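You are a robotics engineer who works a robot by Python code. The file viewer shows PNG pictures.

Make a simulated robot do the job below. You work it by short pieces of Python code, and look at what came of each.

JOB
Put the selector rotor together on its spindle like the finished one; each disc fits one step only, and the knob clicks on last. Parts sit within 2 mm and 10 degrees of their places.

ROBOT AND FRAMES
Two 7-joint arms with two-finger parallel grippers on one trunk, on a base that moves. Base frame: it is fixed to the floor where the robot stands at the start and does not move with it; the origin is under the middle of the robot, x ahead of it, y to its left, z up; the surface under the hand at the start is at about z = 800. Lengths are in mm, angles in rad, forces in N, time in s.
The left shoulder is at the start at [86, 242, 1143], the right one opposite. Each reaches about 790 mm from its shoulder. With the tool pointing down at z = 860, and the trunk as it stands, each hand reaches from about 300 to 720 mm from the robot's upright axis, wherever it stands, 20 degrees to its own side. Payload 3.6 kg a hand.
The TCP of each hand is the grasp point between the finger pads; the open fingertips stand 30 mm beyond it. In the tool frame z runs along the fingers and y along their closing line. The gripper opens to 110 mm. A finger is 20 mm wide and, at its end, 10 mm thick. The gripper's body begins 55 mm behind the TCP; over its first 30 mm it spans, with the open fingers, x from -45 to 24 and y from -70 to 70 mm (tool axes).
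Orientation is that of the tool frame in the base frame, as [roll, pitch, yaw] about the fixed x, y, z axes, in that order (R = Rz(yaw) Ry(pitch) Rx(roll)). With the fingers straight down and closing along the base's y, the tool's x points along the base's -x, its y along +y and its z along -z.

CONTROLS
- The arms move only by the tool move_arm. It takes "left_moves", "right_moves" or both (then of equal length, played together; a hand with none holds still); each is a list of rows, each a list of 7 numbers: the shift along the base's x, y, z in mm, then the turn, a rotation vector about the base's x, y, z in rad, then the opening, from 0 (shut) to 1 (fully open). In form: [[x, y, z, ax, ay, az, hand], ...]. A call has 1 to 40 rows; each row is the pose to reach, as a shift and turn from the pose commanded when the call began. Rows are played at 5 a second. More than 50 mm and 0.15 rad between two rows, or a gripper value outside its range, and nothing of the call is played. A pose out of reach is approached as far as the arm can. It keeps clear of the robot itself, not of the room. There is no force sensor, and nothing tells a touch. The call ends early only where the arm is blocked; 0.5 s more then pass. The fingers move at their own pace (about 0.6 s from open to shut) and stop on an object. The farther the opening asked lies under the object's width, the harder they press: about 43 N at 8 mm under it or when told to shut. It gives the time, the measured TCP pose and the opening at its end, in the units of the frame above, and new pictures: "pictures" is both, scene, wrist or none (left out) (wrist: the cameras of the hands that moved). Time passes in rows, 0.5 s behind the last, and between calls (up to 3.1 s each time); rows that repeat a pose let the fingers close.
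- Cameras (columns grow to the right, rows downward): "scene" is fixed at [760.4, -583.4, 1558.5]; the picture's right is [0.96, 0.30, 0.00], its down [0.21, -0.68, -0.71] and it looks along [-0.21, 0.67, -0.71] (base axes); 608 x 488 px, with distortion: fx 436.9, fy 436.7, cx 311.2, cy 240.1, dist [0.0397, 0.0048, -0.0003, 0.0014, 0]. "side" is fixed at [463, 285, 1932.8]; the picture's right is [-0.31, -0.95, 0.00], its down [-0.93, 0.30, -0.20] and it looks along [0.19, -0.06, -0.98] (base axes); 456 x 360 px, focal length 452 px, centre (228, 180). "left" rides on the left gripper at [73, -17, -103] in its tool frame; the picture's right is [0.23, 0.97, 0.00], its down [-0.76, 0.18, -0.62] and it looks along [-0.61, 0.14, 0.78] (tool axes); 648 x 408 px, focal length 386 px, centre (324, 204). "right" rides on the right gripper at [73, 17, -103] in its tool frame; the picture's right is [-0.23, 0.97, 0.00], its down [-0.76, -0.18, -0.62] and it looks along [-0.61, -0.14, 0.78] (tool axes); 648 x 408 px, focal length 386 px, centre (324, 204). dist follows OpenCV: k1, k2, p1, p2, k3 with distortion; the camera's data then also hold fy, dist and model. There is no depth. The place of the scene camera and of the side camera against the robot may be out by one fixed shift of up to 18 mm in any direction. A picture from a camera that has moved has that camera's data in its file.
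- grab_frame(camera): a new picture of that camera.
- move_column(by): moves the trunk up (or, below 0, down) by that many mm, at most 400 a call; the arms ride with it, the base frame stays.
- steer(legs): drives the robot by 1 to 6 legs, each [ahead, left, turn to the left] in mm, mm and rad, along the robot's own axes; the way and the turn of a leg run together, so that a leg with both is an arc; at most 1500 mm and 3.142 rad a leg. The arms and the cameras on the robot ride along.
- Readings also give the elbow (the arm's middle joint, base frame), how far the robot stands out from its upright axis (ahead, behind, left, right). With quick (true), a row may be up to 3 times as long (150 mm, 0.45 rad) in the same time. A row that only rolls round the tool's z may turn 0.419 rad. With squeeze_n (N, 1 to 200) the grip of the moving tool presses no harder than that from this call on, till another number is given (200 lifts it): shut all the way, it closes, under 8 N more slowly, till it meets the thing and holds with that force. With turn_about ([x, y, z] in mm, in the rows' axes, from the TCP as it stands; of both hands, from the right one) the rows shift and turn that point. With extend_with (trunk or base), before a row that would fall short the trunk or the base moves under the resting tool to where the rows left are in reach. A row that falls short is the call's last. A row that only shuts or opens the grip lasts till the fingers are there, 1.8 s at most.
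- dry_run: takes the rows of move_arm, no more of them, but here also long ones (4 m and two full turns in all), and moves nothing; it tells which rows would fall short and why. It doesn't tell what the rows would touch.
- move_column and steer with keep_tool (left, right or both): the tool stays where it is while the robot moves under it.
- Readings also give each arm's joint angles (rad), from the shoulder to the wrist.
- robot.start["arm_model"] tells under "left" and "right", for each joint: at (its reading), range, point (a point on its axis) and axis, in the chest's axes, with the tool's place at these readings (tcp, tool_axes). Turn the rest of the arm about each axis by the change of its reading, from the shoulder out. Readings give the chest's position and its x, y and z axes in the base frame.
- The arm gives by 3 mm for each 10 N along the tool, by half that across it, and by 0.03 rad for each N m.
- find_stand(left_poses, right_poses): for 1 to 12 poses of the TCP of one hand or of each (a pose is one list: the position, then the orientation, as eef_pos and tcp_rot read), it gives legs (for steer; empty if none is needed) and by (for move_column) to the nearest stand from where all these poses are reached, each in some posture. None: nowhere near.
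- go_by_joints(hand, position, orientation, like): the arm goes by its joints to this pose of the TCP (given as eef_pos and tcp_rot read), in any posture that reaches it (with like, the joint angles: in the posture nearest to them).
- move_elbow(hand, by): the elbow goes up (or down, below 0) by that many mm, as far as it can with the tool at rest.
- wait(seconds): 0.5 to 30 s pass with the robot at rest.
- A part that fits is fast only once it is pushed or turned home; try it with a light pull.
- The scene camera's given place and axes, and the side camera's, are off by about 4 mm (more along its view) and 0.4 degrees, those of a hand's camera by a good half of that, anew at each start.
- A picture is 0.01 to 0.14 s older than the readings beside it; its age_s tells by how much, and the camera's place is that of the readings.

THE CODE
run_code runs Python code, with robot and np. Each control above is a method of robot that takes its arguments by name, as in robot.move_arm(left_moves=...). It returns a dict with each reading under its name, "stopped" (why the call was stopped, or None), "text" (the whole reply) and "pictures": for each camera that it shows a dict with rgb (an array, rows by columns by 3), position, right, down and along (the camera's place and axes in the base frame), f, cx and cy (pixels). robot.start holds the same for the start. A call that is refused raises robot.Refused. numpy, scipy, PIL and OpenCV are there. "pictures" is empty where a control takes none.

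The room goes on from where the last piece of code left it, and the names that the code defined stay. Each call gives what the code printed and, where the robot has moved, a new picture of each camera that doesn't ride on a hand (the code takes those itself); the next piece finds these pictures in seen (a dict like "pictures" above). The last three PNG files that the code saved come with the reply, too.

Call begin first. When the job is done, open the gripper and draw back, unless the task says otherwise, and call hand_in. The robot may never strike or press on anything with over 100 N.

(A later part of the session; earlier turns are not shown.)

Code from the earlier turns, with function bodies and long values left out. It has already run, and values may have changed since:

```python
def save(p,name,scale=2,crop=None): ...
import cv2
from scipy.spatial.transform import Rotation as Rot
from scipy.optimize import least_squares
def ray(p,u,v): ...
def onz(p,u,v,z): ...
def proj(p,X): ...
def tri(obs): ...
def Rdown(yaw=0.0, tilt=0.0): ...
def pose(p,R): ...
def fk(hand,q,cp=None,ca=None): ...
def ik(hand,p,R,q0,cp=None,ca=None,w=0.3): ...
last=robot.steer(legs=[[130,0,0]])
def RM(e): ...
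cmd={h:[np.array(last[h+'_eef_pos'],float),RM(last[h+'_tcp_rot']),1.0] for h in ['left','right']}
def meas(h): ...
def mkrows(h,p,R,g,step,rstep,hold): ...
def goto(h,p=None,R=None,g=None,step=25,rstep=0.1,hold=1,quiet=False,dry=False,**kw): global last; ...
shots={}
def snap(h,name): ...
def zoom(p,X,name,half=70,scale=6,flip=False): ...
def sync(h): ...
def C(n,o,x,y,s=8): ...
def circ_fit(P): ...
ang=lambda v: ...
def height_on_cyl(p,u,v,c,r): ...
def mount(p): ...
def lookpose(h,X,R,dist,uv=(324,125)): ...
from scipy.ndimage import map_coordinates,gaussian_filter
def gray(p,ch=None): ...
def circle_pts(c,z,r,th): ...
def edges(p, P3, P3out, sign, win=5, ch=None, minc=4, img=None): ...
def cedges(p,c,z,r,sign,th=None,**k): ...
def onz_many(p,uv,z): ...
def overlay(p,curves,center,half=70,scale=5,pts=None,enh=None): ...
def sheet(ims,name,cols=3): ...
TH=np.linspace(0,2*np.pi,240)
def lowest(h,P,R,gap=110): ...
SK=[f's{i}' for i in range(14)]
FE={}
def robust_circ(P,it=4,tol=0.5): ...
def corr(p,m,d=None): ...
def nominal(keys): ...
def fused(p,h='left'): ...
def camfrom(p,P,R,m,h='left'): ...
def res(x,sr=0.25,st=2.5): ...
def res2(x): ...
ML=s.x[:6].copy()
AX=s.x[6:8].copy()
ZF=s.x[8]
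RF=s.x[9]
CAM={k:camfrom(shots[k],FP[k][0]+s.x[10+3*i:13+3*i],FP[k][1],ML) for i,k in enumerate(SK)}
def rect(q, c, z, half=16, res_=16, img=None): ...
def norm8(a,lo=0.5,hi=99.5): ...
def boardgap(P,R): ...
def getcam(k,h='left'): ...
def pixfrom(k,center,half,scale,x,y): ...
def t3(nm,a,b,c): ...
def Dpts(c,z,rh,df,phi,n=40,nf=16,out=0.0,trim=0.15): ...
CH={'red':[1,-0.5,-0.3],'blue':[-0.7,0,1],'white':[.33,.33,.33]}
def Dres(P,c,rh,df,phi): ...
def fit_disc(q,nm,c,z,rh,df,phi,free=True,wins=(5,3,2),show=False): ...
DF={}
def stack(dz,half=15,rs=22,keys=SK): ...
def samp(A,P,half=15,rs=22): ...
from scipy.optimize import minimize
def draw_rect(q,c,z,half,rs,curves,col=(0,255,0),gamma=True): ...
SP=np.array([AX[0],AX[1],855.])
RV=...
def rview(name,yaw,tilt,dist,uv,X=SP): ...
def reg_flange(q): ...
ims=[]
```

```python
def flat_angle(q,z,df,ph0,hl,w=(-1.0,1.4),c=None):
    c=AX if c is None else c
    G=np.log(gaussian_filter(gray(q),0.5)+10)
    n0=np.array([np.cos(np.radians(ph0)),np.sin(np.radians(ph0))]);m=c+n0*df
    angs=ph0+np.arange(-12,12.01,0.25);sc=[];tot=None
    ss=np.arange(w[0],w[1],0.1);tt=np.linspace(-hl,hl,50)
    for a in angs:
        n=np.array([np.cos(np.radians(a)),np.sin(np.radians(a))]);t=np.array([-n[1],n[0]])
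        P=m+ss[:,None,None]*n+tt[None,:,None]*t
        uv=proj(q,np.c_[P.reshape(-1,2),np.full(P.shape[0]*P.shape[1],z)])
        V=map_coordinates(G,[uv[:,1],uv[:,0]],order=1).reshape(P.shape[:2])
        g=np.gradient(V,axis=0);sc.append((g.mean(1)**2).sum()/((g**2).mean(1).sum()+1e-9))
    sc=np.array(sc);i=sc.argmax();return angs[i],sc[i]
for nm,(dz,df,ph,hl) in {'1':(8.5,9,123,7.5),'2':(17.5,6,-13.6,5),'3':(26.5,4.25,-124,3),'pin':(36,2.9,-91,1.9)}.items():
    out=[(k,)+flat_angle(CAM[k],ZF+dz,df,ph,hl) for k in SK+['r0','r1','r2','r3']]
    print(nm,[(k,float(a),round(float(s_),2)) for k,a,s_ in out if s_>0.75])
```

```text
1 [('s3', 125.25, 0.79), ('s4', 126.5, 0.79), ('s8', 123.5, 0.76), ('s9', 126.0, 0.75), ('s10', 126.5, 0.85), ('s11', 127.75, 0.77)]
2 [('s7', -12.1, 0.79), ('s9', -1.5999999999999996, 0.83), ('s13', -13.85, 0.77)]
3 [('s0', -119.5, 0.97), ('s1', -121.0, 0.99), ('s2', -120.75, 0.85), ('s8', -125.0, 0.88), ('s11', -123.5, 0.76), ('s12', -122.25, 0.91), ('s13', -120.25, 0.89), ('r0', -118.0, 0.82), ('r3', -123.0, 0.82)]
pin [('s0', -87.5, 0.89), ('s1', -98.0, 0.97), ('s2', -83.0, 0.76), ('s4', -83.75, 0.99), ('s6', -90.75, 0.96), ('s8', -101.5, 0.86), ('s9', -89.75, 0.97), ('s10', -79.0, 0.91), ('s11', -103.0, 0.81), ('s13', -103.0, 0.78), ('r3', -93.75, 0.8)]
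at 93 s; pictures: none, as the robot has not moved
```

```python
def polyD(c,rh,phi,a,nseg=12,n=8):
    th=phi+np.linspace(a,2*np.pi-a,nseg+1);V=np.c_[c[0]+rh*np.cos(th),c[1]+rh*np.sin(th)]
    P=[np.linspace(V[i],V[i+1],n,endpoint=False) for i in range(nseg)]+[np.linspace(V[-1],V[0],n*3,endpoint=False)]
    return np.vstack(P)
for keys in [SK,['r1','r2','r3']]:
  for dz,x0 in [(8.4,[12.9,45,123.5]),(17.4,[8.85,47,-13.5]),(26.4,[5.9,45,-122])]:
    A=stack(dz,keys=keys)
    def f(x): return -samp(A,polyD(AX+x[3:5],x[0],np.radians(x[2]),np.radians(x[1]))).mean()
    x0_=np.r_[x0,0.1,0.1];o=minimize(f,x0_,method='Nelder-Mead',options={'initial_simplex':np.vstack([x0_,x0_+np.diag([.2,2,2,.2,.2])]),'xatol':1e-3,'fatol':1e-7});print(dz,o.x,round(-o.fun,4))
goto('right',[535,150,980],Rdown(-1.8,0.45),hold=0);sync('right')
goto('right',[540,40,1000],Rdown(-0.4,0.0),rstep=0.14,hold=0);sync('right')
goto('right',[530,-100,1020],Rdown(0.3,0.0),rstep=0.14,hold=0);sync('right')
# jig model
def sq_edges(c,z,h,psi,n=20,out=0):
    E=[]
    for i in range(4):
        a=psi+i*np.pi/2;nn=np.array([np.cos(a),np.sin(a)]);tt=np.array([-nn[1],nn[0]])
        E.append((nn,np.c_[c+nn*(h+out)+np.linspace(-h+5,h-5,n)[:,None]*tt,np.full(n,z)]))
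    return E
J=dict(zb=827.5,h=41.8,psi=np.radians(-2.2),r1=33.0,z1=828,r2=33.0,z2=832)
def jig_obs(q,J,win=3,mask=None):
    o=q['position'];az=np.arctan2(*(AX-o[:2])[::-1]);obs=[]
    obs.append(('top',None,cedges(q,AX,J['z2'],J['r2'],+1,th=az+np.linspace(-1.5,1.5,50),win=win,minc=10)))
    obs.append(('bot',None,cedges(q,AX,J['z1'],J['r1'],+1,th=az+np.pi+np.linspace(-1.0,1.0,36),win=win,minc=10)))
    for i,((nn,E),(_,E2)) in enumerate(zip(sq_edges(AX,J['zb'],J['h'],J['psi']),sq_edges(AX,J['zb'],J['h'],J['psi'],out=0.5))):
        if (o[:2]-AX)@nn<J['h']-5: obs.append(('side',i,edges(q,E,E2,-1,win=win,minc=15)))
    return [o_ for o_ in obs if len(o_[2])>3]
def jig_res(q,obs,J,c=None):
    c=AX if c is None else c;out=[]
    for kind,i,e in obs:
        if kind=='top': out.append(np.linalg.norm(onz_many(q,e,J['z2'])[:,:2]-c,axis=1)-J['r2'])
        elif kind=='bot': out.append(np.linalg.norm(onz_many(q,e,J['z1'])[:,:2]-c,axis=1)-J['r1'])
        elif kind=='fl': out.append(np.linalg.norm(onz_many(q,e,ZF)[:,:2]-c,axis=1)-RF)
        else:
            a=J['psi']+i*np.pi/2;out.append((onz_many(q,e,J['zb'])[:,:2]-c)@np.array([np.cos(a),np.sin(a)])-J['h'])
    return np.concatenate(out)
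def moved(q,d):
    q2=dict(q);q2['position']=q['position']+d[:3]
    if len(d)>3:
        R=Rot.from_rotvec(np.radians(d[3:6])).as_matrix()
        for k in['right','down','along']: q2[k]=R@q[k]
    return q2
keys=list(J.keys())
for it in range(2):
    OB={k:jig_obs(CAM[k],J,win=4-it)+[('fl',None,FE[k])] for k in SK}
    def f(x):
        Jx=dict(zip(keys,x[:7]));out=[]
        for i,k in enumerate(SK):
            d=x[7+6*i:13+6*i];out+= [jig_res(moved(CAM[k],d),OB[k],Jx)/0.4,d[:3]/0.5,d[3:]/0.07]
        return np.concatenate(out)
    s=least_squares(f,np.r_[[J[k] for k in keys],np.zeros(6*len(SK))],loss='soft_l1',f_scale=1.0)
    J=dict(zip(keys,s.x[:7]));print({k:round(float(v),3) for k,v in J.items()})
DD=s.x[7:].reshape(-1,6);print(DD.T)
for i,k in enumerate(SK): print(k,[(o_[0],len(o_[2]),round(float(np.median(jig_res(moved(CAM[k],DD[i]),[o_],J))),2)) for o_ in OB[k]])
```

```text
8.4 [ 12.89  46.38 124.4    0.11   0.09] 0.084
17.4 [  8.83  48.38 -14.34   0.15   0.09] 0.0854
26.4 [   5.91   43.83 -121.94    0.17    0.2 ] 0.062
8.4 [ 12.97  45.98 122.97  -0.     0.09] 0.1646
17.4 [  8.8   46.89 -12.46   0.01   0.11] 0.1843
26.4 [   5.91   47.52 -122.19   -0.03    0.1 ] 0.1465
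right t 94.8 pos [534.2 148.3 981. ] err [-0.8 -1.7  1. ] roterr(deg) [ 0.29 -0.26 -0.07] gap 110.1 q [1.874, 0.03, -1.651, 1.758, -2.004, 1.241, 0.093] elb [528.0, -222.1, 1178.1]
right t 97.3 pos [ 540.5   37.6 1003.1] err [ 0.5 -2.4  3.1] roterr(deg) [0.12 0.2  0.25] gap 110.1 q [2.154, 0.096, -1.813, 1.749, -1.667, 1.566, -1.653] elb [508.6, -241.3, 1255.6]
right t 99.0 pos [ 530.  -100.9 1022.1] err [ 0.  -0.9  2.1] roterr(deg) [ 0.25 -0.1   0.26] gap 110.1 q [2.272, 0.539, -1.894, 2.108, -1.674, 1.567, -2.457] elb [469.0, -378.5, 1270.9]
{'zb': 828.481, 'h': 41.984, 'psi': -0.038, 'r1': 33.4, 'z1': 829.535, 'r2': 32.589, 'z2': 832.925}
{'zb': 828.477, 'h': 41.986, 'psi': -0.038, 'r1': 33.401, 'z1': 829.538, 'r2': 32.588, 'z2': 832.927}
[[-0.15  0.05  0.14 -0.14  0.03  0.46  0.24  0.01  0.06  0.    0.32  0.06  0.5  -0.03]
 [ 0.01  0.05  0.02  0.09 -0.13  0.51  0.02  0.06 -0.03  0.08 -0.15 -0.08  0.42  0.  ]
 [ 0.12 -0.08 -0.42  0.34 -0.12  1.48  0.27 -0.21 -0.11  0.43 -0.7  -0.18 -0.77  0.01]
 [-0.03 -0.03 -0.02 -0.02 -0.02  0.01 -0.02 -0.02 -0.04  0.07 -0.01 -0.04 -0.03 -0.02]
 [ 0.   -0.    0.    0.    0.03  0.04  0.05  0.04  0.03  0.03  0.   -0.    0.03  0.03]
 [ 0.02  0.01 -0.    0.02  0.01 -0.01 -0.03 -0.02  0.   -0.    0.    0.    0.   -0.01]]
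s0 [('top', 50, -0.03), ('bot', 36, -0.06), ('side', 20, 0.04), ('side', 20, 0.11), ('side', 15, 0.06), ('fl', 90, 0.0)]
s1 [('top', 50, -0.02), ('bot', 36, -0.04), ('side', 20, 0.04), ('side', 15, 0.11), ('fl', 90, 0.01)]
s2 [('top', 50, -0.05), ('bot', 36, -0.02), ('side', 20, -0.0), ('side', 20, 0.13), ('side', 15, 0.06), ('fl', 90, 0.02)]
s3 [('top', 50, -0.05), ('bot', 36, -0.02), ('side', 20, 0.01), ('side', 16, -0.03), ('fl', 90, 0.02)]
s4 [('top', 50, 0.0), ('bot', 36, 0.12), ('side', 20, 0.09), ('side', 20, -0.22), ('side', 16, -0.06), ('fl', 90, -0.01)]
s5 [('top', 50, 0.17), ('bot', 36, 0.16), ('side', 20, -0.37), ('side', 15, -0.07), ('fl', 89, -0.15)]
s6 [('top', 50, 0.05), ('bot', 36, 0.07), ('side', 20, 0.23), ('side', 20, -0.21), ('side', 16, -0.09), ('fl', 90, -0.07)]
s7 [('top', 50, 0.06), ('bot', 36, -0.04), ('side', 18, 0.1), ('side', 20, 0.21), ('side', 20, -0.35), ('side', 17, -0.08), ('fl', 90, -0.01)]
s8 [('top', 50, -0.03), ('bot', 36, 0.01), ('side', 20, 0.14), ('side', 20, 0.13), ('side', 20, -0.07), ('side', 16, -0.05), ('fl', 90, -0.03)]
s9 [('top', 47, -0.01), ('bot', 36, 0.05), ('side', 20, -0.02), ('side', 20, -0.14), ('side', 16, 0.02), ('fl', 78, 0.0)]
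s10 [('top', 50, -0.1), ('bot', 36, -0.08), ('side', 20, 0.09), ('side', 18, 0.05), ('fl', 90, 0.11)]
s11 [('top', 50, -0.07), ('bot', 36, -0.09), ('side', 20, -0.0), ('side', 20, 0.32), ('side', 7, -0.09), ('fl', 90, 0.06)]
s12 [('top', 46, -0.11), ('bot', 36, -0.08), ('side', 20, 0.13), ('side', 15, 0.14), ('fl', 84, 0.09)]
s13 [('top', 50, 0.07), ('bot', 36, -0.02), ('side', 20, 0.14), ('side', 20, 0.08), ('side', 20, 0.02), ('side', 15, -0.07), ('fl', 90, -0.05)]
at 99 s; pictures: scene, side
```

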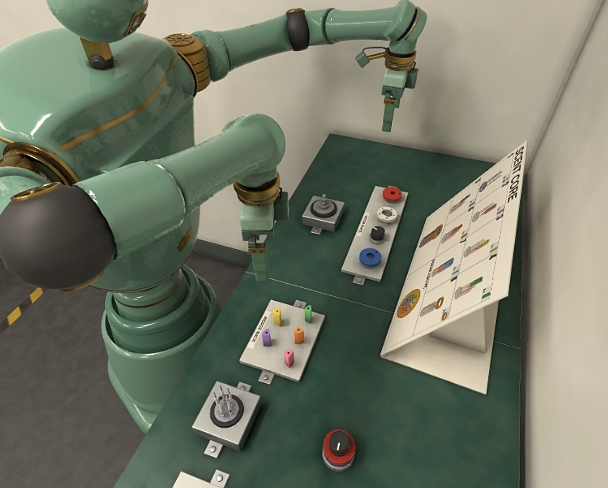

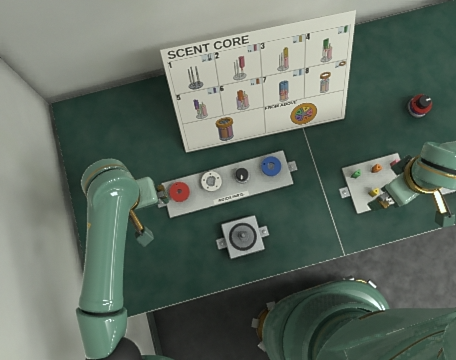

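```python
PHI={'white':123.8,'blue':-13.4,'red':-122.0,'knob':-91.0}
DF['white'][3:]=[13.2,9.45];DF['blue'][3:]=[9.15,6.5];DF['red'][3:]=[6.26,4.47]
ZT=829.3
def look_disc(nm,name):
    p=snap('left',name);q=getcam(name)
    x,e=fit_disc(q,nm,DF[nm][:2],ZT,DF[nm][3],DF[nm][4],DF[nm][2],free=False)
    loc=q['RR'].T@(np.r_[x[:2],ZT]-q['P'])
    print('disc',x[:2],'phi',round(np.degrees(x[2]),1),'tcp',q['P'],'disc-tcp',np.r_[x[:2],ZT]-q['P'],'in tool',loc,len(e))
    return q,x,e
Rg=Rdown(1.18);c=DF['white'][:2]
goto('left',[c[0],c[1],930],Rg,g=0.62,rstep=0.14,hold=0)
goto('left',[c[0],c[1],872],Rg,hold=3);sync('left')
q,x,e=look_disc('white','w_h1')
overlay(q,[circle_pts(x,ZT,24.4,TH)],np.r_[x[:2],ZT],120,4,e).save('a.png')
```

```text
left t 101.2 pos [698.8 253.8 928.1] err [-0.49  0.59 -1.9 ] roterr(deg) [ 0.2  -0.12  0.32] gap 68.2 q [1.7, 0.735, -1.555, 1.487, 2.122, -1.873, 2.534] elb [469.7, 430.7, 1128.8]
left t 102.7 pos [697.9 252.2 871. ] err [-1.39 -1.01 -1.  ] roterr(deg) [ 0.09 -0.07  0.09] gap 68.2 q [1.583, 0.717, -1.557, 1.459, 1.99, -1.754, 2.47] elb [469.0, 425.1, 1096.5]
disc [698.91 252.35] phi -117.2 tcp [697.07 252.21 870.96] disc-tcp [  1.84   0.14 -41.66] in tool [-0.75 -1.64 41.66] 56
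at 103 s; pictures: scene, side, a.png
```

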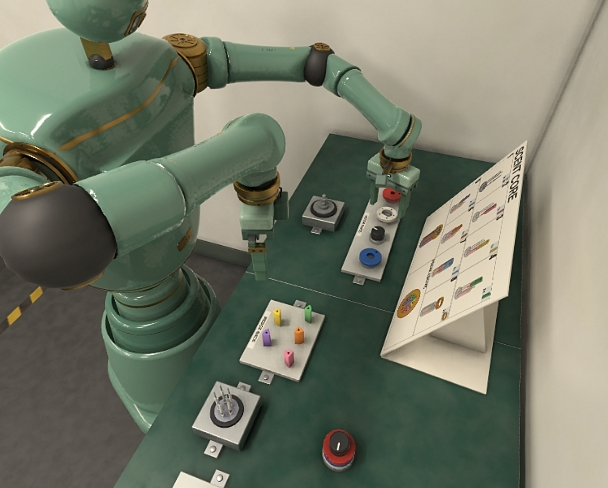

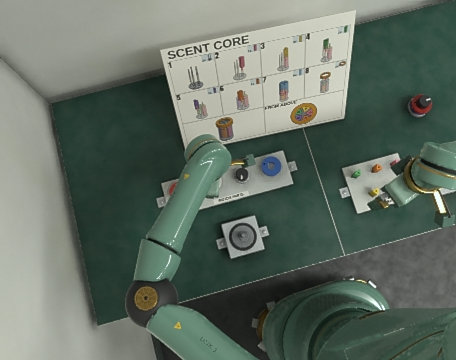

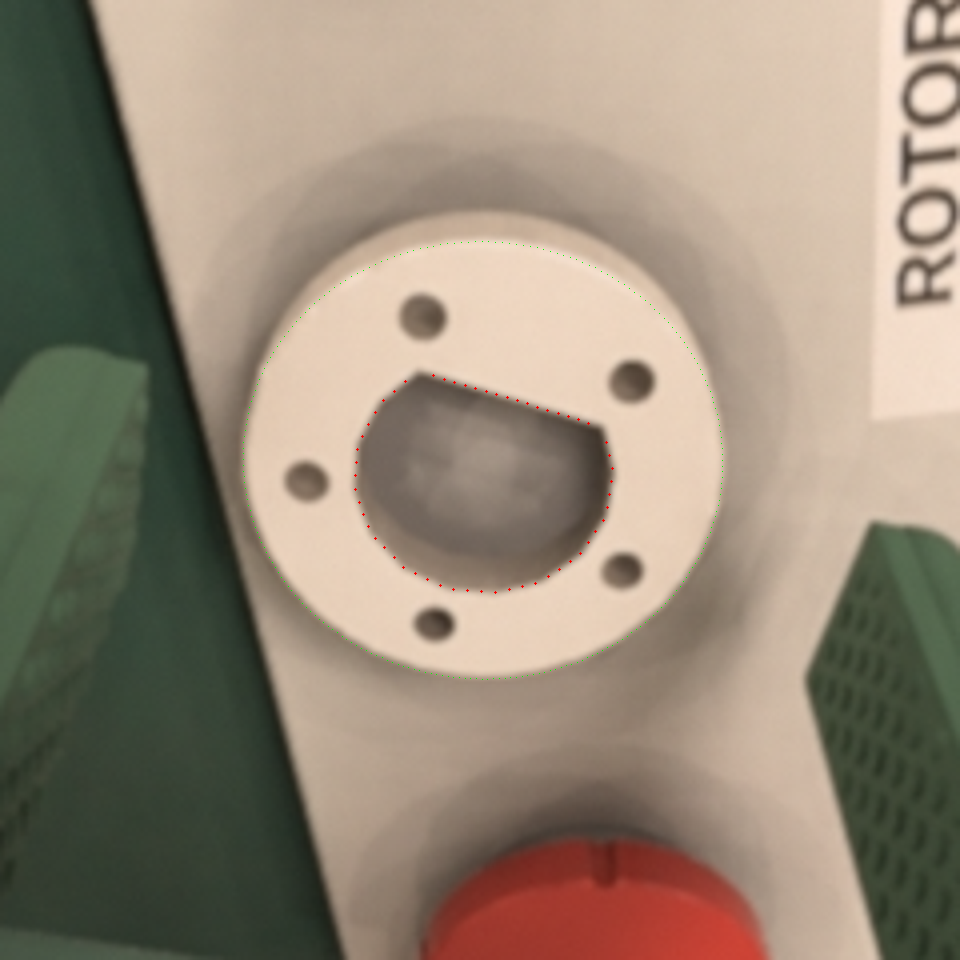

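```python
def to_frame(q,P,R):
    q2=dict(q);q2['position']=R.T@(q['position']-P)
    for k in['right','down','along']: q2[k]=R.T@q[k]
    return q2
def poseR(x): return Rot.from_rotvec(np.radians([x[4],x[5],0])).as_matrix()@Rot.from_euler('z',x[3],degrees=True).as_matrix()
DM={'white':dict(rh=13.2,df=9.45,Ro=24.36,rb=18.0,rs=2.2,an=[180+72*i for i in range(5)]),
    'blue':dict(rh=9.15,df=6.5,Ro=24.15,rb=18.0,rs=2.2,an=[180]),
    'red':dict(rh=6.26,df=4.47,Ro=24.35,rb=18.0,rs=2.2,an=[180])}
def disc_obs(ql,nm,win,held=False):
    M=DM[nm];ch=CH[nm];o=[]
    a,f=Dpts([0,0],0,M['rh'],M['df'],0,n=48);a2,f2=Dpts([0,0],0,M['rh'],M['df'],0,n=48,out=0.3)
    o.append(('D',None,np.vstack([edges(ql,a,a2,1,win=win,ch=ch,minc=5),edges(ql,f,f2,1,win=win,ch=ch,minc=5)])))
    for an in M['an']:
        c=M['rb']*np.array([np.cos(np.radians(an)),np.sin(np.radians(an))])
        o.append(('h',an,cedges(ql,c,0,M['rs'],1,th=np.linspace(0,2*np.pi,16,endpoint=False),win=min(win,4),ch=ch,minc=5)))
    az=np.arctan2(*(-ql['position'][:2])[::-1])
    o.append(('O',None,cedges(ql,[0,0],0,M['Ro'],-1,th=az+np.linspace(-1.0,1.0,40) if held else az+np.linspace(-1.5,1.5,50),win=win,ch=ch,minc=4)))
    return [k for k in o if len(k[2])>3]
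def disc_res(ql,obs,M):
    out=[]
    for kind,an,e in obs:
        P=onz_many(ql,e,0)[:,:2]
        if kind=='D': out.append(Dres(P,np.zeros(2),M['rh'],M['df'],0))
        elif kind=='O': out.append(np.linalg.norm(P,axis=1)-M['Ro'])
        else: out.append(np.linalg.norm(P-M['rb']*np.array([np.cos(np.radians(an)),np.sin(np.radians(an))]),axis=1)-M['rs'])
    return np.concatenate(out)
def fit6(q,nm,x0,sig=(5,5,2,5,1,1),wins=(5,3,2),held=False):
    x0=np.array(x0,float);x=x0.copy()
    for w in wins:
        obs=disc_obs(to_frame(q,x[:3],poseR(x)),nm,w,held)
        s=least_squares(lambda y:np.r_[disc_res(to_frame(q,y[:3],poseR(y)),obs,DM[nm])/0.2,(y-x0)/np.array(sig)],x,loss='soft_l1',f_scale=0.7);x=s.x
    return x,obs,float(np.median(np.abs(s.fun[:-6]))*0.2)
for nm in DM:
    data=[]
    for j in ['0','1','2']+(['_h1'] if nm=='white' else []):
        q=getcam(nm+j if j!='_h1' else 'w_h1')
        x,obs,r_=fit6(q,nm,np.r_[DF[nm][:2],ZT,np.degrees(DF[nm][2]),0,0],sig=(5,5,0.01,5,0.01,0.01));data.append((q,x,obs))
    ks=['rh','df','Ro','rb','rs']
    def f(y):
        M=dict(DM[nm]);M.update(zip(ks,y[:5]));out=[]
        for i,(q,x,obs) in enumerate(data):
            z=y[5+4*i:9+4*i];xx=np.r_[z,0,0];out+=[disc_res(to_frame(q,xx[:3],poseR(xx)),obs,M)/0.2,[(z[2]-ZT)/0.5]]
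        return np.concatenate(out)
    s=least_squares(f,np.r_[[DM[nm][k] for k in ks],np.concatenate([d[1][:4] for d in data])],loss='soft_l1',f_scale=0.7)
    DM[nm].update(zip(ks,s.x[:5]));print(nm,s.x[:5],'\n',s.x[5:].reshape(-1,4),np.median(np.abs(s.fun))*0.2)
    for q,x,obs in data: print('   free',fit6(q,nm,x,sig=(5,5,5,5,3,3))[0])
```

```text
white [13.2   9.32 24.3  18.16  2.12] 
 [[ 699.22  253.01  829.72 -117.07]
 [ 699.24  253.42  829.19 -117.08]
 [ 699.15  252.79  829.62 -117.05]
 [ 698.93  252.66  828.56 -117.09]] 0.058057379204852655
   free [ 699.17  253.01  829.86 -117.14   -0.38   -0.03]
   free [ 699.26  253.47  829.27 -117.19    0.      0.51]
   free [ 699.15  252.8   829.63 -117.03   -0.17   -0.01]
   free [ 698.92  252.57  828.76 -117.05   -0.35    0.27]
blue [ 9.19  6.59 24.13 17.98  2.06] 
 [[ 690.51   97.85  828.83 -124.05]
 [ 690.35   98.56  829.39 -124.28]
 [ 690.83   99.35  830.23 -123.38]] 0.07987652014258373
   free [ 690.4    97.77  829.36 -123.98    0.19    1.17]
   free [ 690.48   98.55  829.43 -124.29    0.      1.65]
   free [ 690.71   99.35  829.32 -123.07   -2.35    1.7 ]
red [ 6.29  4.46 24.28 18.18  2.06] 
 [[ 698.73  335.88  829.42 -172.36]
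 [ 698.3   335.73  828.82 -172.8 ]
 [ 698.06  335.09  829.67 -172.43]] 0.06097522889292595
   free [ 698.49  335.8   830.24 -172.36   -0.06    0.97]
   free [ 698.37  335.68  828.74 -173.22   -0.1     1.08]
   free [ 698.04  335.14  829.59 -172.65   -1.22   -0.1 ]
at 103 s; pictures: none, as the robot has not moved
```

```python
def disc_in_tool(nm,name,x0):
    p=snap('left',name);q=getcam(name)
    x,obs,r_=fit6(q,nm,x0,sig=(5,5,1.0,5,0.3,0.3))
    loc=q['RR'].T@(x[:3]-q['P'])
    print('disc',x,'res',round(r_,3),'tcp',q['P'],'disc-tcp',x[:3]-q['P'],'in tool',loc)
    return q,x,obs
def nudge(h,d,**k): return goto(h,cmd[h][0]+np.array(d,float),**k)
nudge('left',[1.8,0.3,-18.8],step=8,hold=3)
q,x,obs=disc_in_tool('white','w_h2',np.r_[DF['white'][:2],ZT,-117,0,0])
overlay(q,[circle_pts(x,x[2],24.3,TH)],x[:3],130,4,np.vstack([o[2] for o in obs])).save('a.png')
```

```text
left t 103.9 pos [699.9 252.6 853.4] err [-1.19 -0.91  0.2 ] roterr(deg) [ 0.09 -0.07  0.09] gap 68.2 q [1.546, 0.702, -1.555, 1.426, 1.95, -1.716, 2.438] elb [469.2, 424.3, 1087.8]
disc [ 698.65  252.76  828.95 -117.05   -0.28    0.25] res 0.078 tcp [699.11 252.62 853.07] disc-tcp [ -0.46   0.14 -24.12] in tool [ 0.09  0.48 24.12]
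at 104 s; pictures: scene, side, a.png
```

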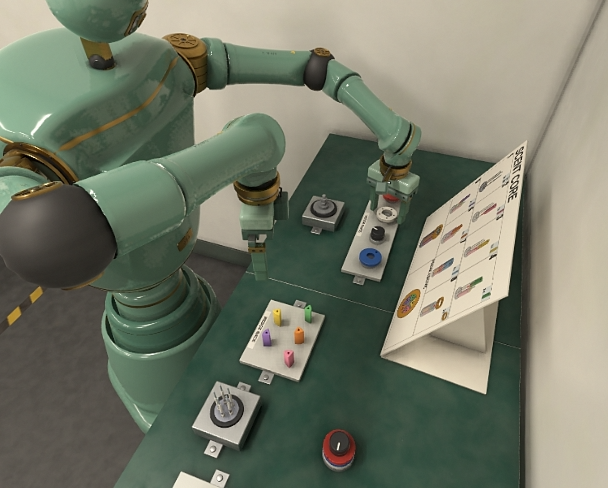

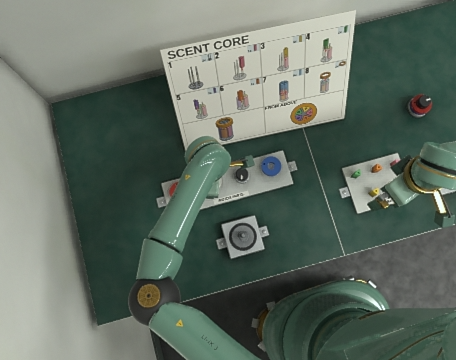

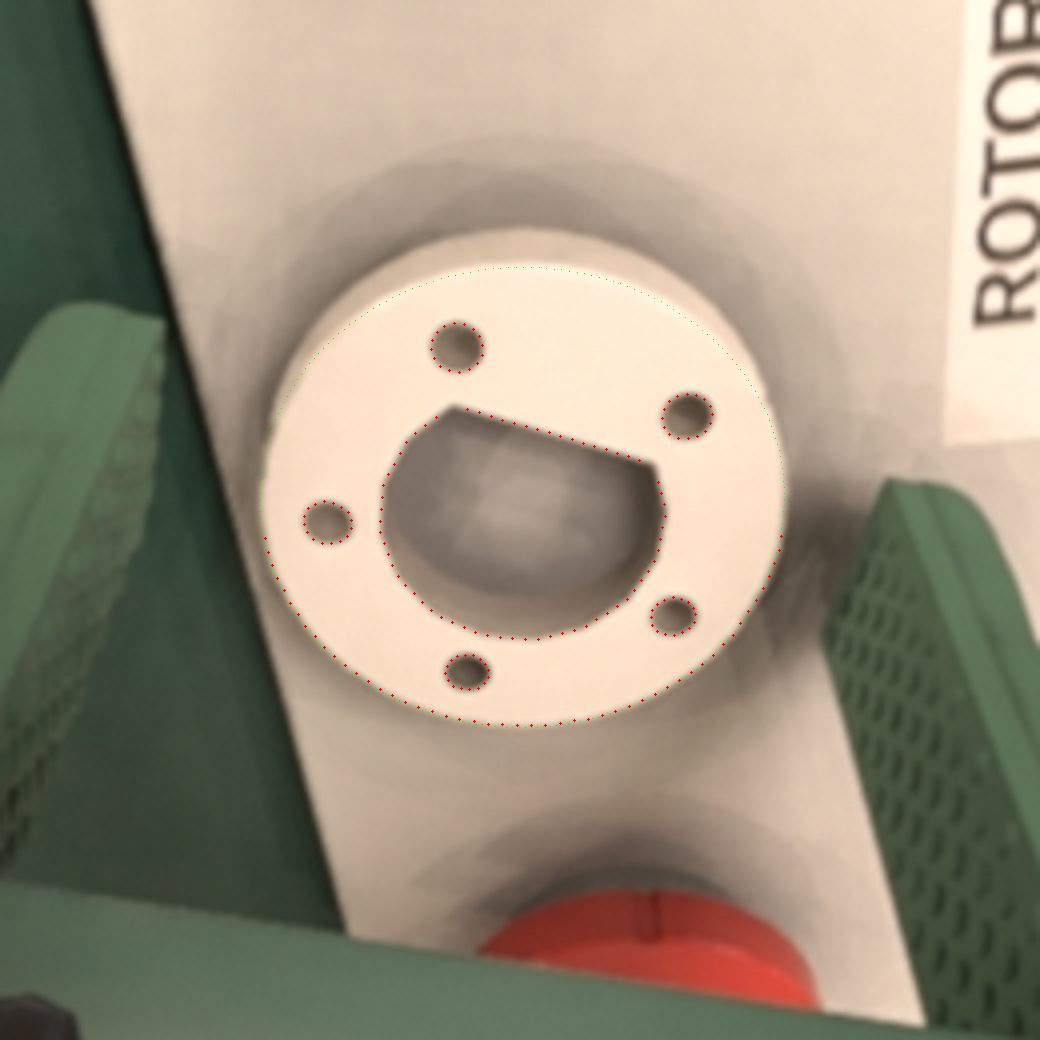

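```python
nudge('left',[-0.4,0.1,-1.6],g=0.48,hold=2)
goto('left',g=0.0,hold=6,squeeze_n=35)
q,x,obs=disc_in_tool('white','w_g',x)
nudge('left',[0,0,8],step=3,hold=0)
nudge('left',[0,0,62],step=15,hold=2)
def held_pose(nm,name,x0,sig=(5,5,2,8,1.5,1.5)):
    # pose in the 'upright tool frame' : U = tool frame turned so that z is up (x_U=-x_tool, y_U=y_tool)
    p=shots[name];q=camfrom(p,np.zeros(3),Rdown(),ML)
    x,obs,r_=fit6(q,nm,x0,sig=sig,held=True);print('held',x,'res',round(r_,3));return q,x,obs
snap('left','w_l')
q,xh,obs=held_pose('white','w_l',[0,0,-22.5,-117-67.6,0,0])
overlay(q,[circle_pts(xh,xh[2],24.3,TH)],xh[:3],130,4,np.vstack([o[2] for o in obs])).save('a.png')
```

```text
left t 104.6 pos [700.7 253.9 851.3] err [ 0.01  0.29 -0.3 ] roterr(deg) [0.14 0.04 0.09] gap 53.2 q [1.543, 0.703, -1.555, 1.424, 1.948, -1.714, 2.436] elb [468.9, 420.1, 1087.8]
left t 106.4 pos [700.4 253.5 851.4] err [-0.29 -0.11 -0.2 ] roterr(deg) [0.14 0.04 0.09] gap 48.8 q [1.545, 0.703, -1.555, 1.426, 1.948, -1.714, 2.436] elb [468.9, 420.1, 1087.8]
disc [ 699.78  252.52  828.9  -117.05   -0.23    0.21] res 0.083 tcp [699.69 252.91 852.01] disc-tcp [  0.09  -0.39 -23.11] in tool [ 0.36 -0.26 23.11]
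left t 107.5 pos [699.6 252.6 859.9] err [-1.09 -1.01  0.3 ] roterr(deg) [0.14 0.04 0.09] gap 48.8 q [1.56, 0.707, -1.555, 1.436, 1.967, -1.733, 2.45] elb [468.4, 421.6, 1093.6]
left t 108.9 pos [699.7 251.3 921.2] err [-0.99 -2.31 -0.4 ] roterr(deg) [0.14 0.04 0.09] gap 48.8 q [1.686, 0.728, -1.557, 1.482, 2.11, -1.861, 2.529] elb [466.3, 426.1, 1126.2]
held [  -0.7    -0.31  -22.47 -184.73    0.03    0.5 ] res 0.076
at 109 s; pictures: scene, side, a.png
```

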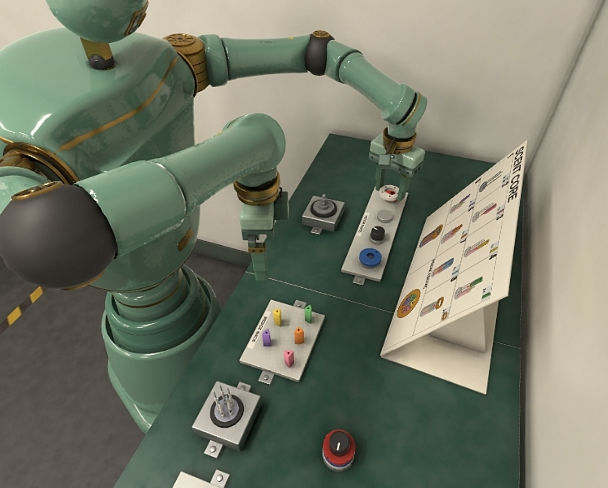

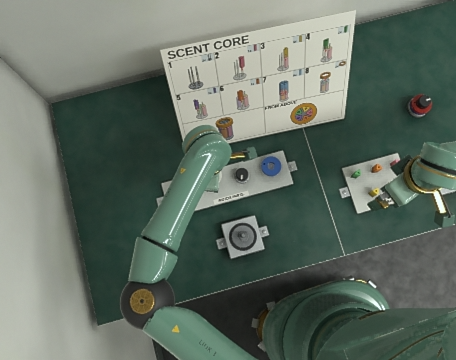

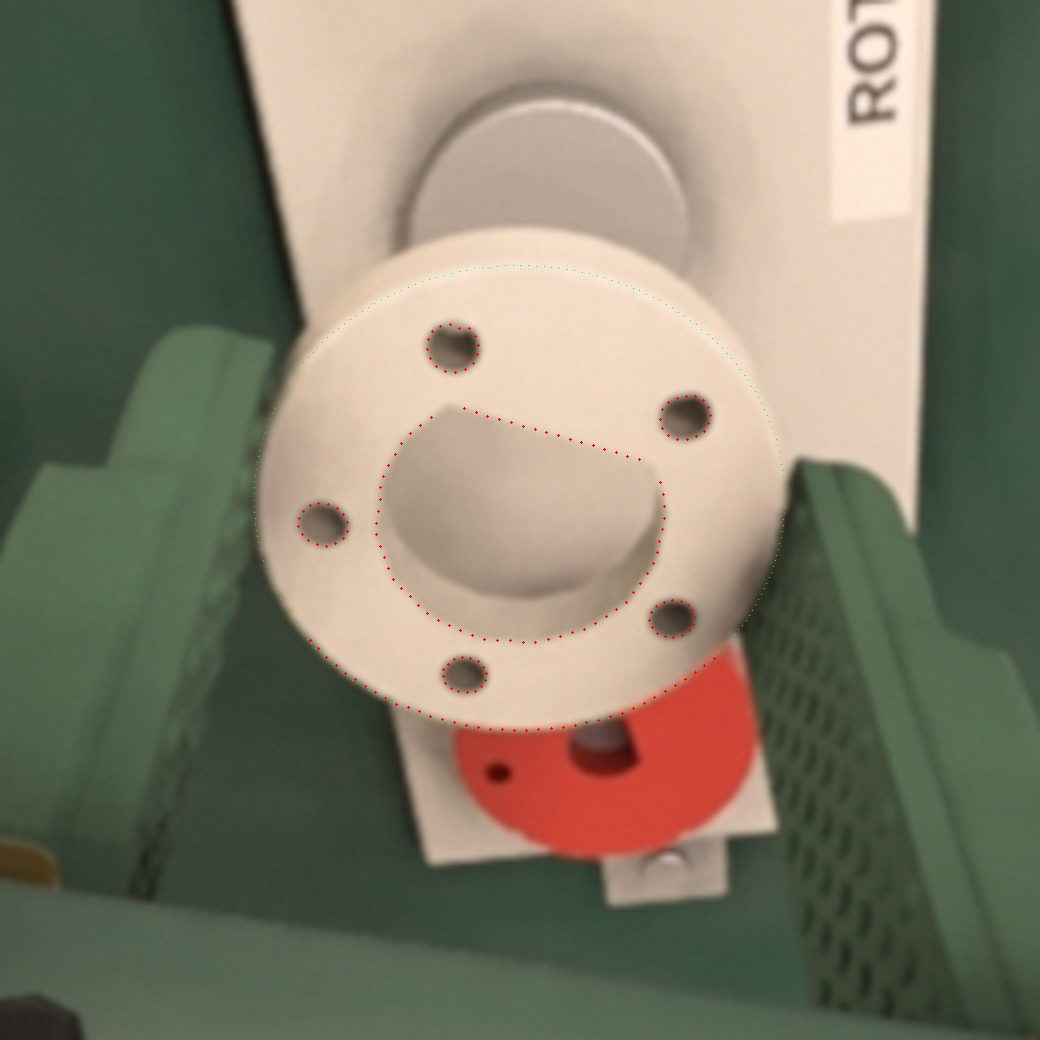

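```python
def place_pose(xh,nm,ztop,off=(0,0),dphi=0):
    yaw=np.radians((PHI[nm]+dphi-xh[3]+230)%360-230)
    Rz=Rot.from_euler('z',yaw).as_matrix()
    return np.r_[AX+np.array(off),ztop]-Rz@xh[:3],Rdown(yaw)
def occl_mask(q,xh,e,Rd=24.5,margin=3):
    # drop edge points that fall on the held part or the fingers
    m=np.zeros((408,648),np.uint8);qt=camfrom(q,np.zeros(3),Rdown(),ML)
    H=np.vstack([circle_pts(xh,xh[2],Rd,TH),circle_pts(xh,xh[2]-(9 if Rd>20 else 20),Rd,TH)])
    cv2.fillConvexPoly(m,cv2.convexHull(proj(qt,H).astype(np.int32)),1)
    g=q['gap']/2
    for sg in(-1,1):
        F=np.array([[x,sg*y,z] for x in(-11,11) for y,z in[(g,-30.5),(g+11,-30.5),(g,30),(g+22,30),(g+22,-12)]])
        cv2.fillConvexPoly(m,cv2.convexHull(proj(qt,F).astype(np.int32)),1)
    cv2.fillConvexPoly(m,np.array([[0,200],[648,300],[648,408],[0,408]],np.int32),1)
    m=cv2.dilate(m,np.ones((2*margin+1,2*margin+1),np.uint8))
    return m[np.round(e[:,1]).astype(int),np.round(e[:,0]).astype(int)]==0
def jig_obs2(q,xh,win,Rd,flange):
    o=q['position'];az=np.arctan2(*(AX-o[:2])[::-1]);obs=[]
    obs.append(('top',None,cedges(q,AX,J['z2'],J['r2'],+1,th=az+np.linspace(-1.5,1.5,50),win=win,minc=10)))
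    obs.append(('bot',None,cedges(q,AX,J['z1'],J['r1'],+1,th=az+np.pi+np.linspace(-1.1,1.1,44),win=win,minc=10)))
    if flange: obs.append(('fl',None,cedges(q,AX,ZF,RF,-1,win=win,minc=10)))
    for i,((nn,E),(_,E2)) in enumerate(zip(sq_edges(AX,J['zb'],J['h'],J['psi'],n=30),sq_edges(AX,J['zb'],J['h'],J['psi'],out=0.5,n=30))):
        if (o[:2]-AX)@nn<J['h']-5: obs.append(('side',i,edges(q,E,E2,-1,win=win,minc=15)))
    if xh is not None: obs=[(a,b,e[occl_mask(q,xh,e,Rd,win+1)]) for a,b,e in obs if len(e)]
    return [o_ for o_ in obs if len(o_[2])>3]
def locate(name,xh,Rd=24.5,flange=True):
    q0=getcam(name);d=np.zeros(6)
    for w in(5,3,2):
        obs=jig_obs2(moved(q0,d),xh,w,Rd,flange)
        s=least_squares(lambda d:np.r_[jig_res(moved(q0,d),obs,J)/0.35,d[:3]/0.55,d[3:]/0.07],d,loss='soft_l1');d=s.x
    q=moved(q0,d);dR=Rot.from_rotvec(np.radians(d[3:])).as_matrix()
    q['RR']=dR@q0['RR'];q['P']=q['position']+dR@(q0['P']-q0['position'])
    return q,d,obs
def status(nm,name,xh,show=True,flange=True):
    snap('left',name)
    _,xh2,obs=held_pose(nm,name,xh,sig=(1,1,1,3,1,1))
    q,d,jo=locate(name,xh2,flange=flange)
    U=q['RR']@Rdown().T;C_=q['P']+U@xh2[:3];Rw=U@poseR(xh2)
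    ph=np.degrees(np.arctan2(Rw[1,0],Rw[0,0]));Cb=C_-Rw[:,2]*8.8
    print('corr',d,'n',[(o[0],len(o[2])) for o in jo]);print('  TCP',q['P'],'TCP-cmd',q['P']-cmd['left'][0]);print('  disc top off',C_[:2]-AX,'bottom off',Cb[:2]-AX,'bottom above flange',round(Cb[2]-ZF,2),'dphi',round((ph-PHI[nm]+180)%360-180,2),'normal',np.degrees(Rw[:2,2]))
    if show: overlay(q,[circle_pts(AX,ZF+36,3.5,TH[::4])],C_-[0,0,10],140,4,np.vstack([o[2] for o in obs+jo])).save('a.png')
    return dict(q=q,xh=xh2,off=Cb[:2]-AX,h=Cb[2]-ZF,dphi=(ph-PHI[nm]+180)%360-180)
P,R=place_pose(xh,'white',ZF+8.8+44);print(P)
goto('left',[600,230,930],Rdown(0.1),rstep=0.12,hold=0)
goto('left',[P[0],P[1],930],R,rstep=0.12,hold=0)
goto('left',P,R,step=8,hold=3)
st=status('white','w_p0',xh)
```

```text
[546.33 221.08 912.7 ]
left t 111.4 pos [600.5 229.5 929.7] err [ 0.5 -0.5 -0.3] roterr(deg) [0.07 0.18 0.21] gap 0.0 q [1.616, 0.892, -1.464, 1.96, 2.128, -1.958, 1.805] elb [435.5, 465.8, 1114.0]
left t 113.6 pos [546.  220.9 931.2] err [-0.33 -0.18  1.2 ] roterr(deg) [-0.24 -0.07 -0.13] gap 0.0 q [1.477, 0.951, -1.326, 2.183, 2.14, -2.056, 1.0] elb [415.7, 479.0, 1095.7]
left t 114.8 pos [545.6 221.1 912.9] err [-0.73  0.02  0.2 ] roterr(deg) [-0.32 -0.06  0.22] gap 0.0 q [1.428, 0.948, -1.332, 2.178, 2.075, -2.026, 0.981] elb [411.2, 479.8, 1085.8]
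held [  -0.99   -0.55  -23.99 -185.66   -7.49    0.4 ] res 0.236
corr [-0.42  0.05  0.79 -0.03  0.02  0.02] n [('top', 6), ('bot', 44), ('fl', 43), ('side', 10), ('side', 8)]
  TCP [543.88 220.83 914.17] TCP-cmd [-2.45 -0.24  1.47]
  disc top off [-2.82 -0.31] bottom off [-3.76 -1.03] bottom above flange 44.02 dphi -0.67 normal [6.07 4.69]
at 115 s; pictures: scene, side, a.png
```

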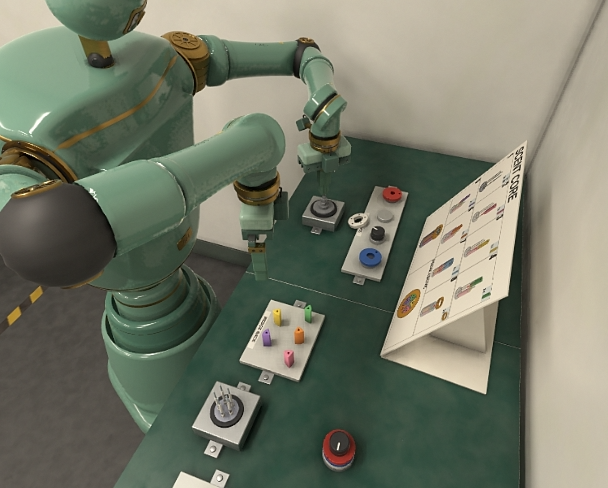

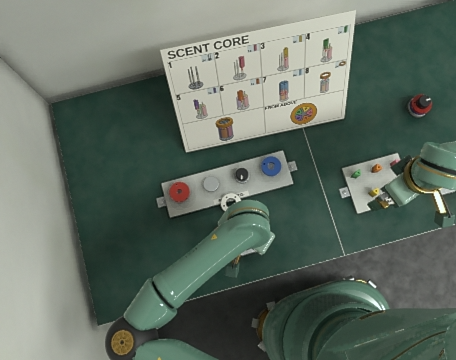

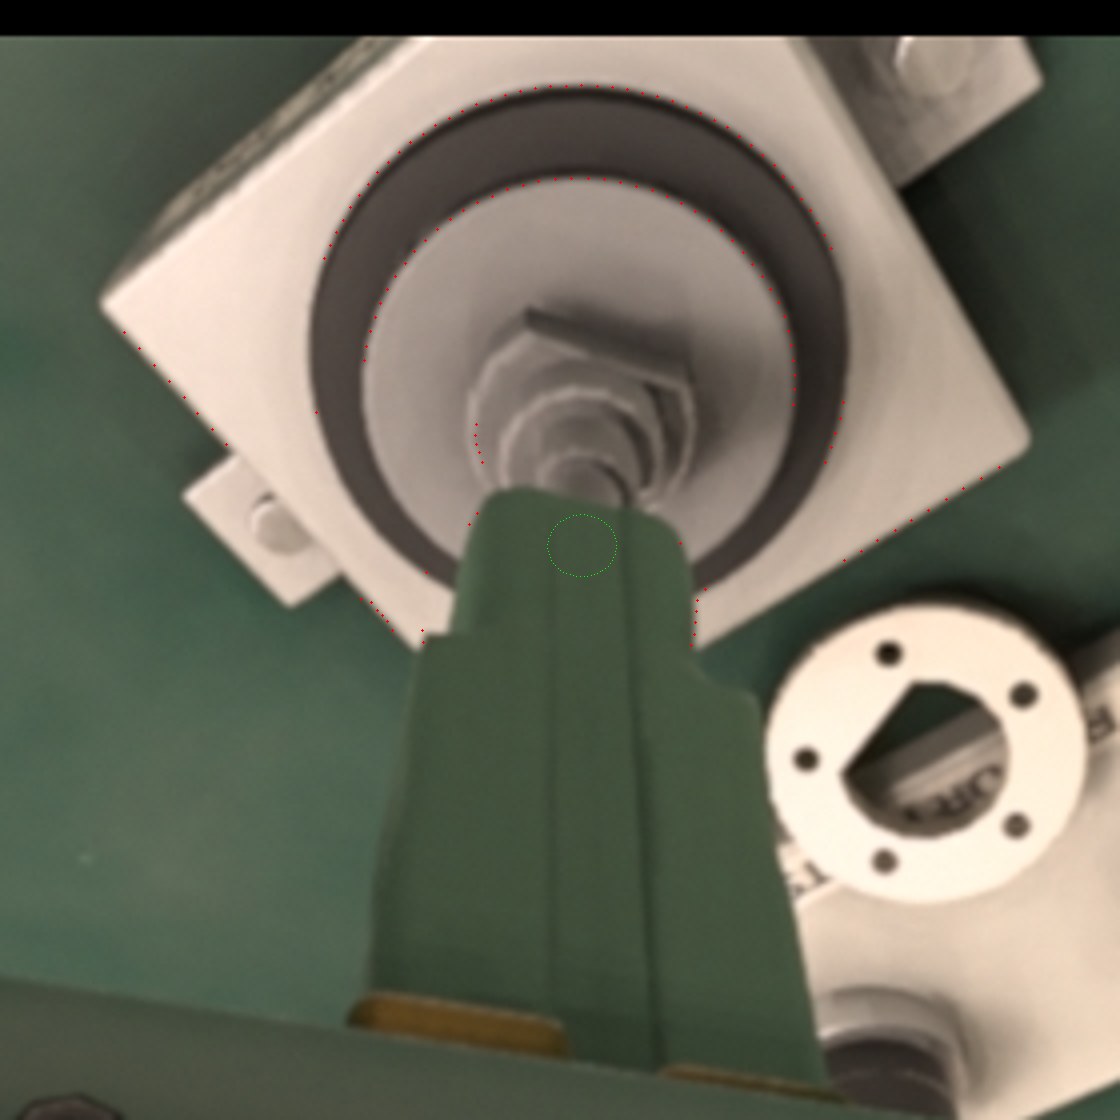

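```python
for k in ['w_h2','w_g','w_l']: held_pose('white',k,[0,0,-22.5,-117-67.6,0,0],sig=(5,5,5,8,3,3))
goto('left',[546,221,945],hold=0)
goto('left',g=1.0,hold=3)
q=getcam('w_p0');u,v=proj(q,st['q']['P']+[0,0,-34])[0]
W0=onz(q,u-140+926/4,v-140+752/4,818);print(W0)
ims=[]
for i,(yaw,tilt,dist) in enumerate([(-0.9,0.2,200),(-1.6,-0.35,230),(0.3,0.1,200)]):
    R=Rdown(yaw,tilt);P=lookpose('left',W0,R,dist+12,(324,125));print(P,lowest('left',P,R),boardgap(P,R))
    if i==0: goto('left',[P[0],P[1],945],R,hold=0)
    goto('left',P,R,hold=3,rstep=0.14);sync('left');snap('left',f'wd{i}');ims.append(overlay(getcam(f'wd{i}'),[],W0,100,4))
sheet(ims,'a.png',2)
```

```text
held [  -0.15    0.45  -23.99 -184.71    0.09    0.67] res 0.078
held [  -0.46   -0.28  -22.95 -184.71    0.07    0.51] res 0.077
held [  -0.71   -0.32  -22.45 -184.73    0.02    0.51] res 0.075
left t 115.7 pos [546.4 219.6 944.7] err [ 0.4 -1.4 -0.3] roterr(deg) [-0.32 -0.06  0.22] gap 0.0 q [1.51, 0.948, -1.312, 2.185, 2.197, -2.091, 1.03] elb [418.7, 480.6, 1100.4]
left t 117.2 pos [545.9 220.6 943.6] err [-0.1 -0.4 -1.4] roterr(deg) [-0.35 -0.02  0.22] gap 110.2 q [1.51, 0.948, -1.314, 2.187, 2.197, -2.091, 1.031] elb [418.7, 480.6, 1100.4]
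[632.22 224.06 818.  ]
[627.33 222.61 907.04] (np.float64(875.6497620878423), np.float64(716.3706604867879)) 133.3
left t 118.5 pos [625.3 220.8 946.1] err [-2.03 -1.81  1.1 ] roterr(deg) [0.04 0.22 0.05] gap 110.2 q [1.656, 0.705, -1.464, 1.733, 2.368, -2.3, 0.967] elb [470.3, 423.4, 1120.6]
left t 119.5 pos [626.5 219.9 906.4] err [-0.83 -2.71 -0.64] roterr(deg) [ 0.01 -0.11  0.06] gap 110.2 q [1.529, 0.688, -1.415, 1.71, 2.234, -2.265, 0.925] elb [471.2, 419.3, 1089.8]
[626.39 294.02 913.5 ] (np.float64(881.887858058842), np.float64(697.56833925251)) 129.5
left t 121.6 pos [624.2 292.7 912.2] err [-2.19 -1.32 -1.3 ] roterr(deg) [-0.34  0.04 -0.1 ] gap 110.2 q [1.101, 1.012, -0.855, 1.759, 2.175, -1.901, -0.365] elb [372.6, 494.6, 1045.0]
[623.31 216.35 906.4 ] (np.float64(875.5544480304528), np.float64(692.0151001488532)) 152.7
left t 125.1 pos [622.7 215.5 906.4] err [-0.61 -0.85 -0.  ] roterr(deg) [-0.05  0.04  0.15] gap 110.2 q [1.518, 0.787, -1.398, 1.77, 2.166, -2.002, 1.937] elb [448.5, 443.4, 1091.4]
at 125 s; pictures: scene, side, a.png
```

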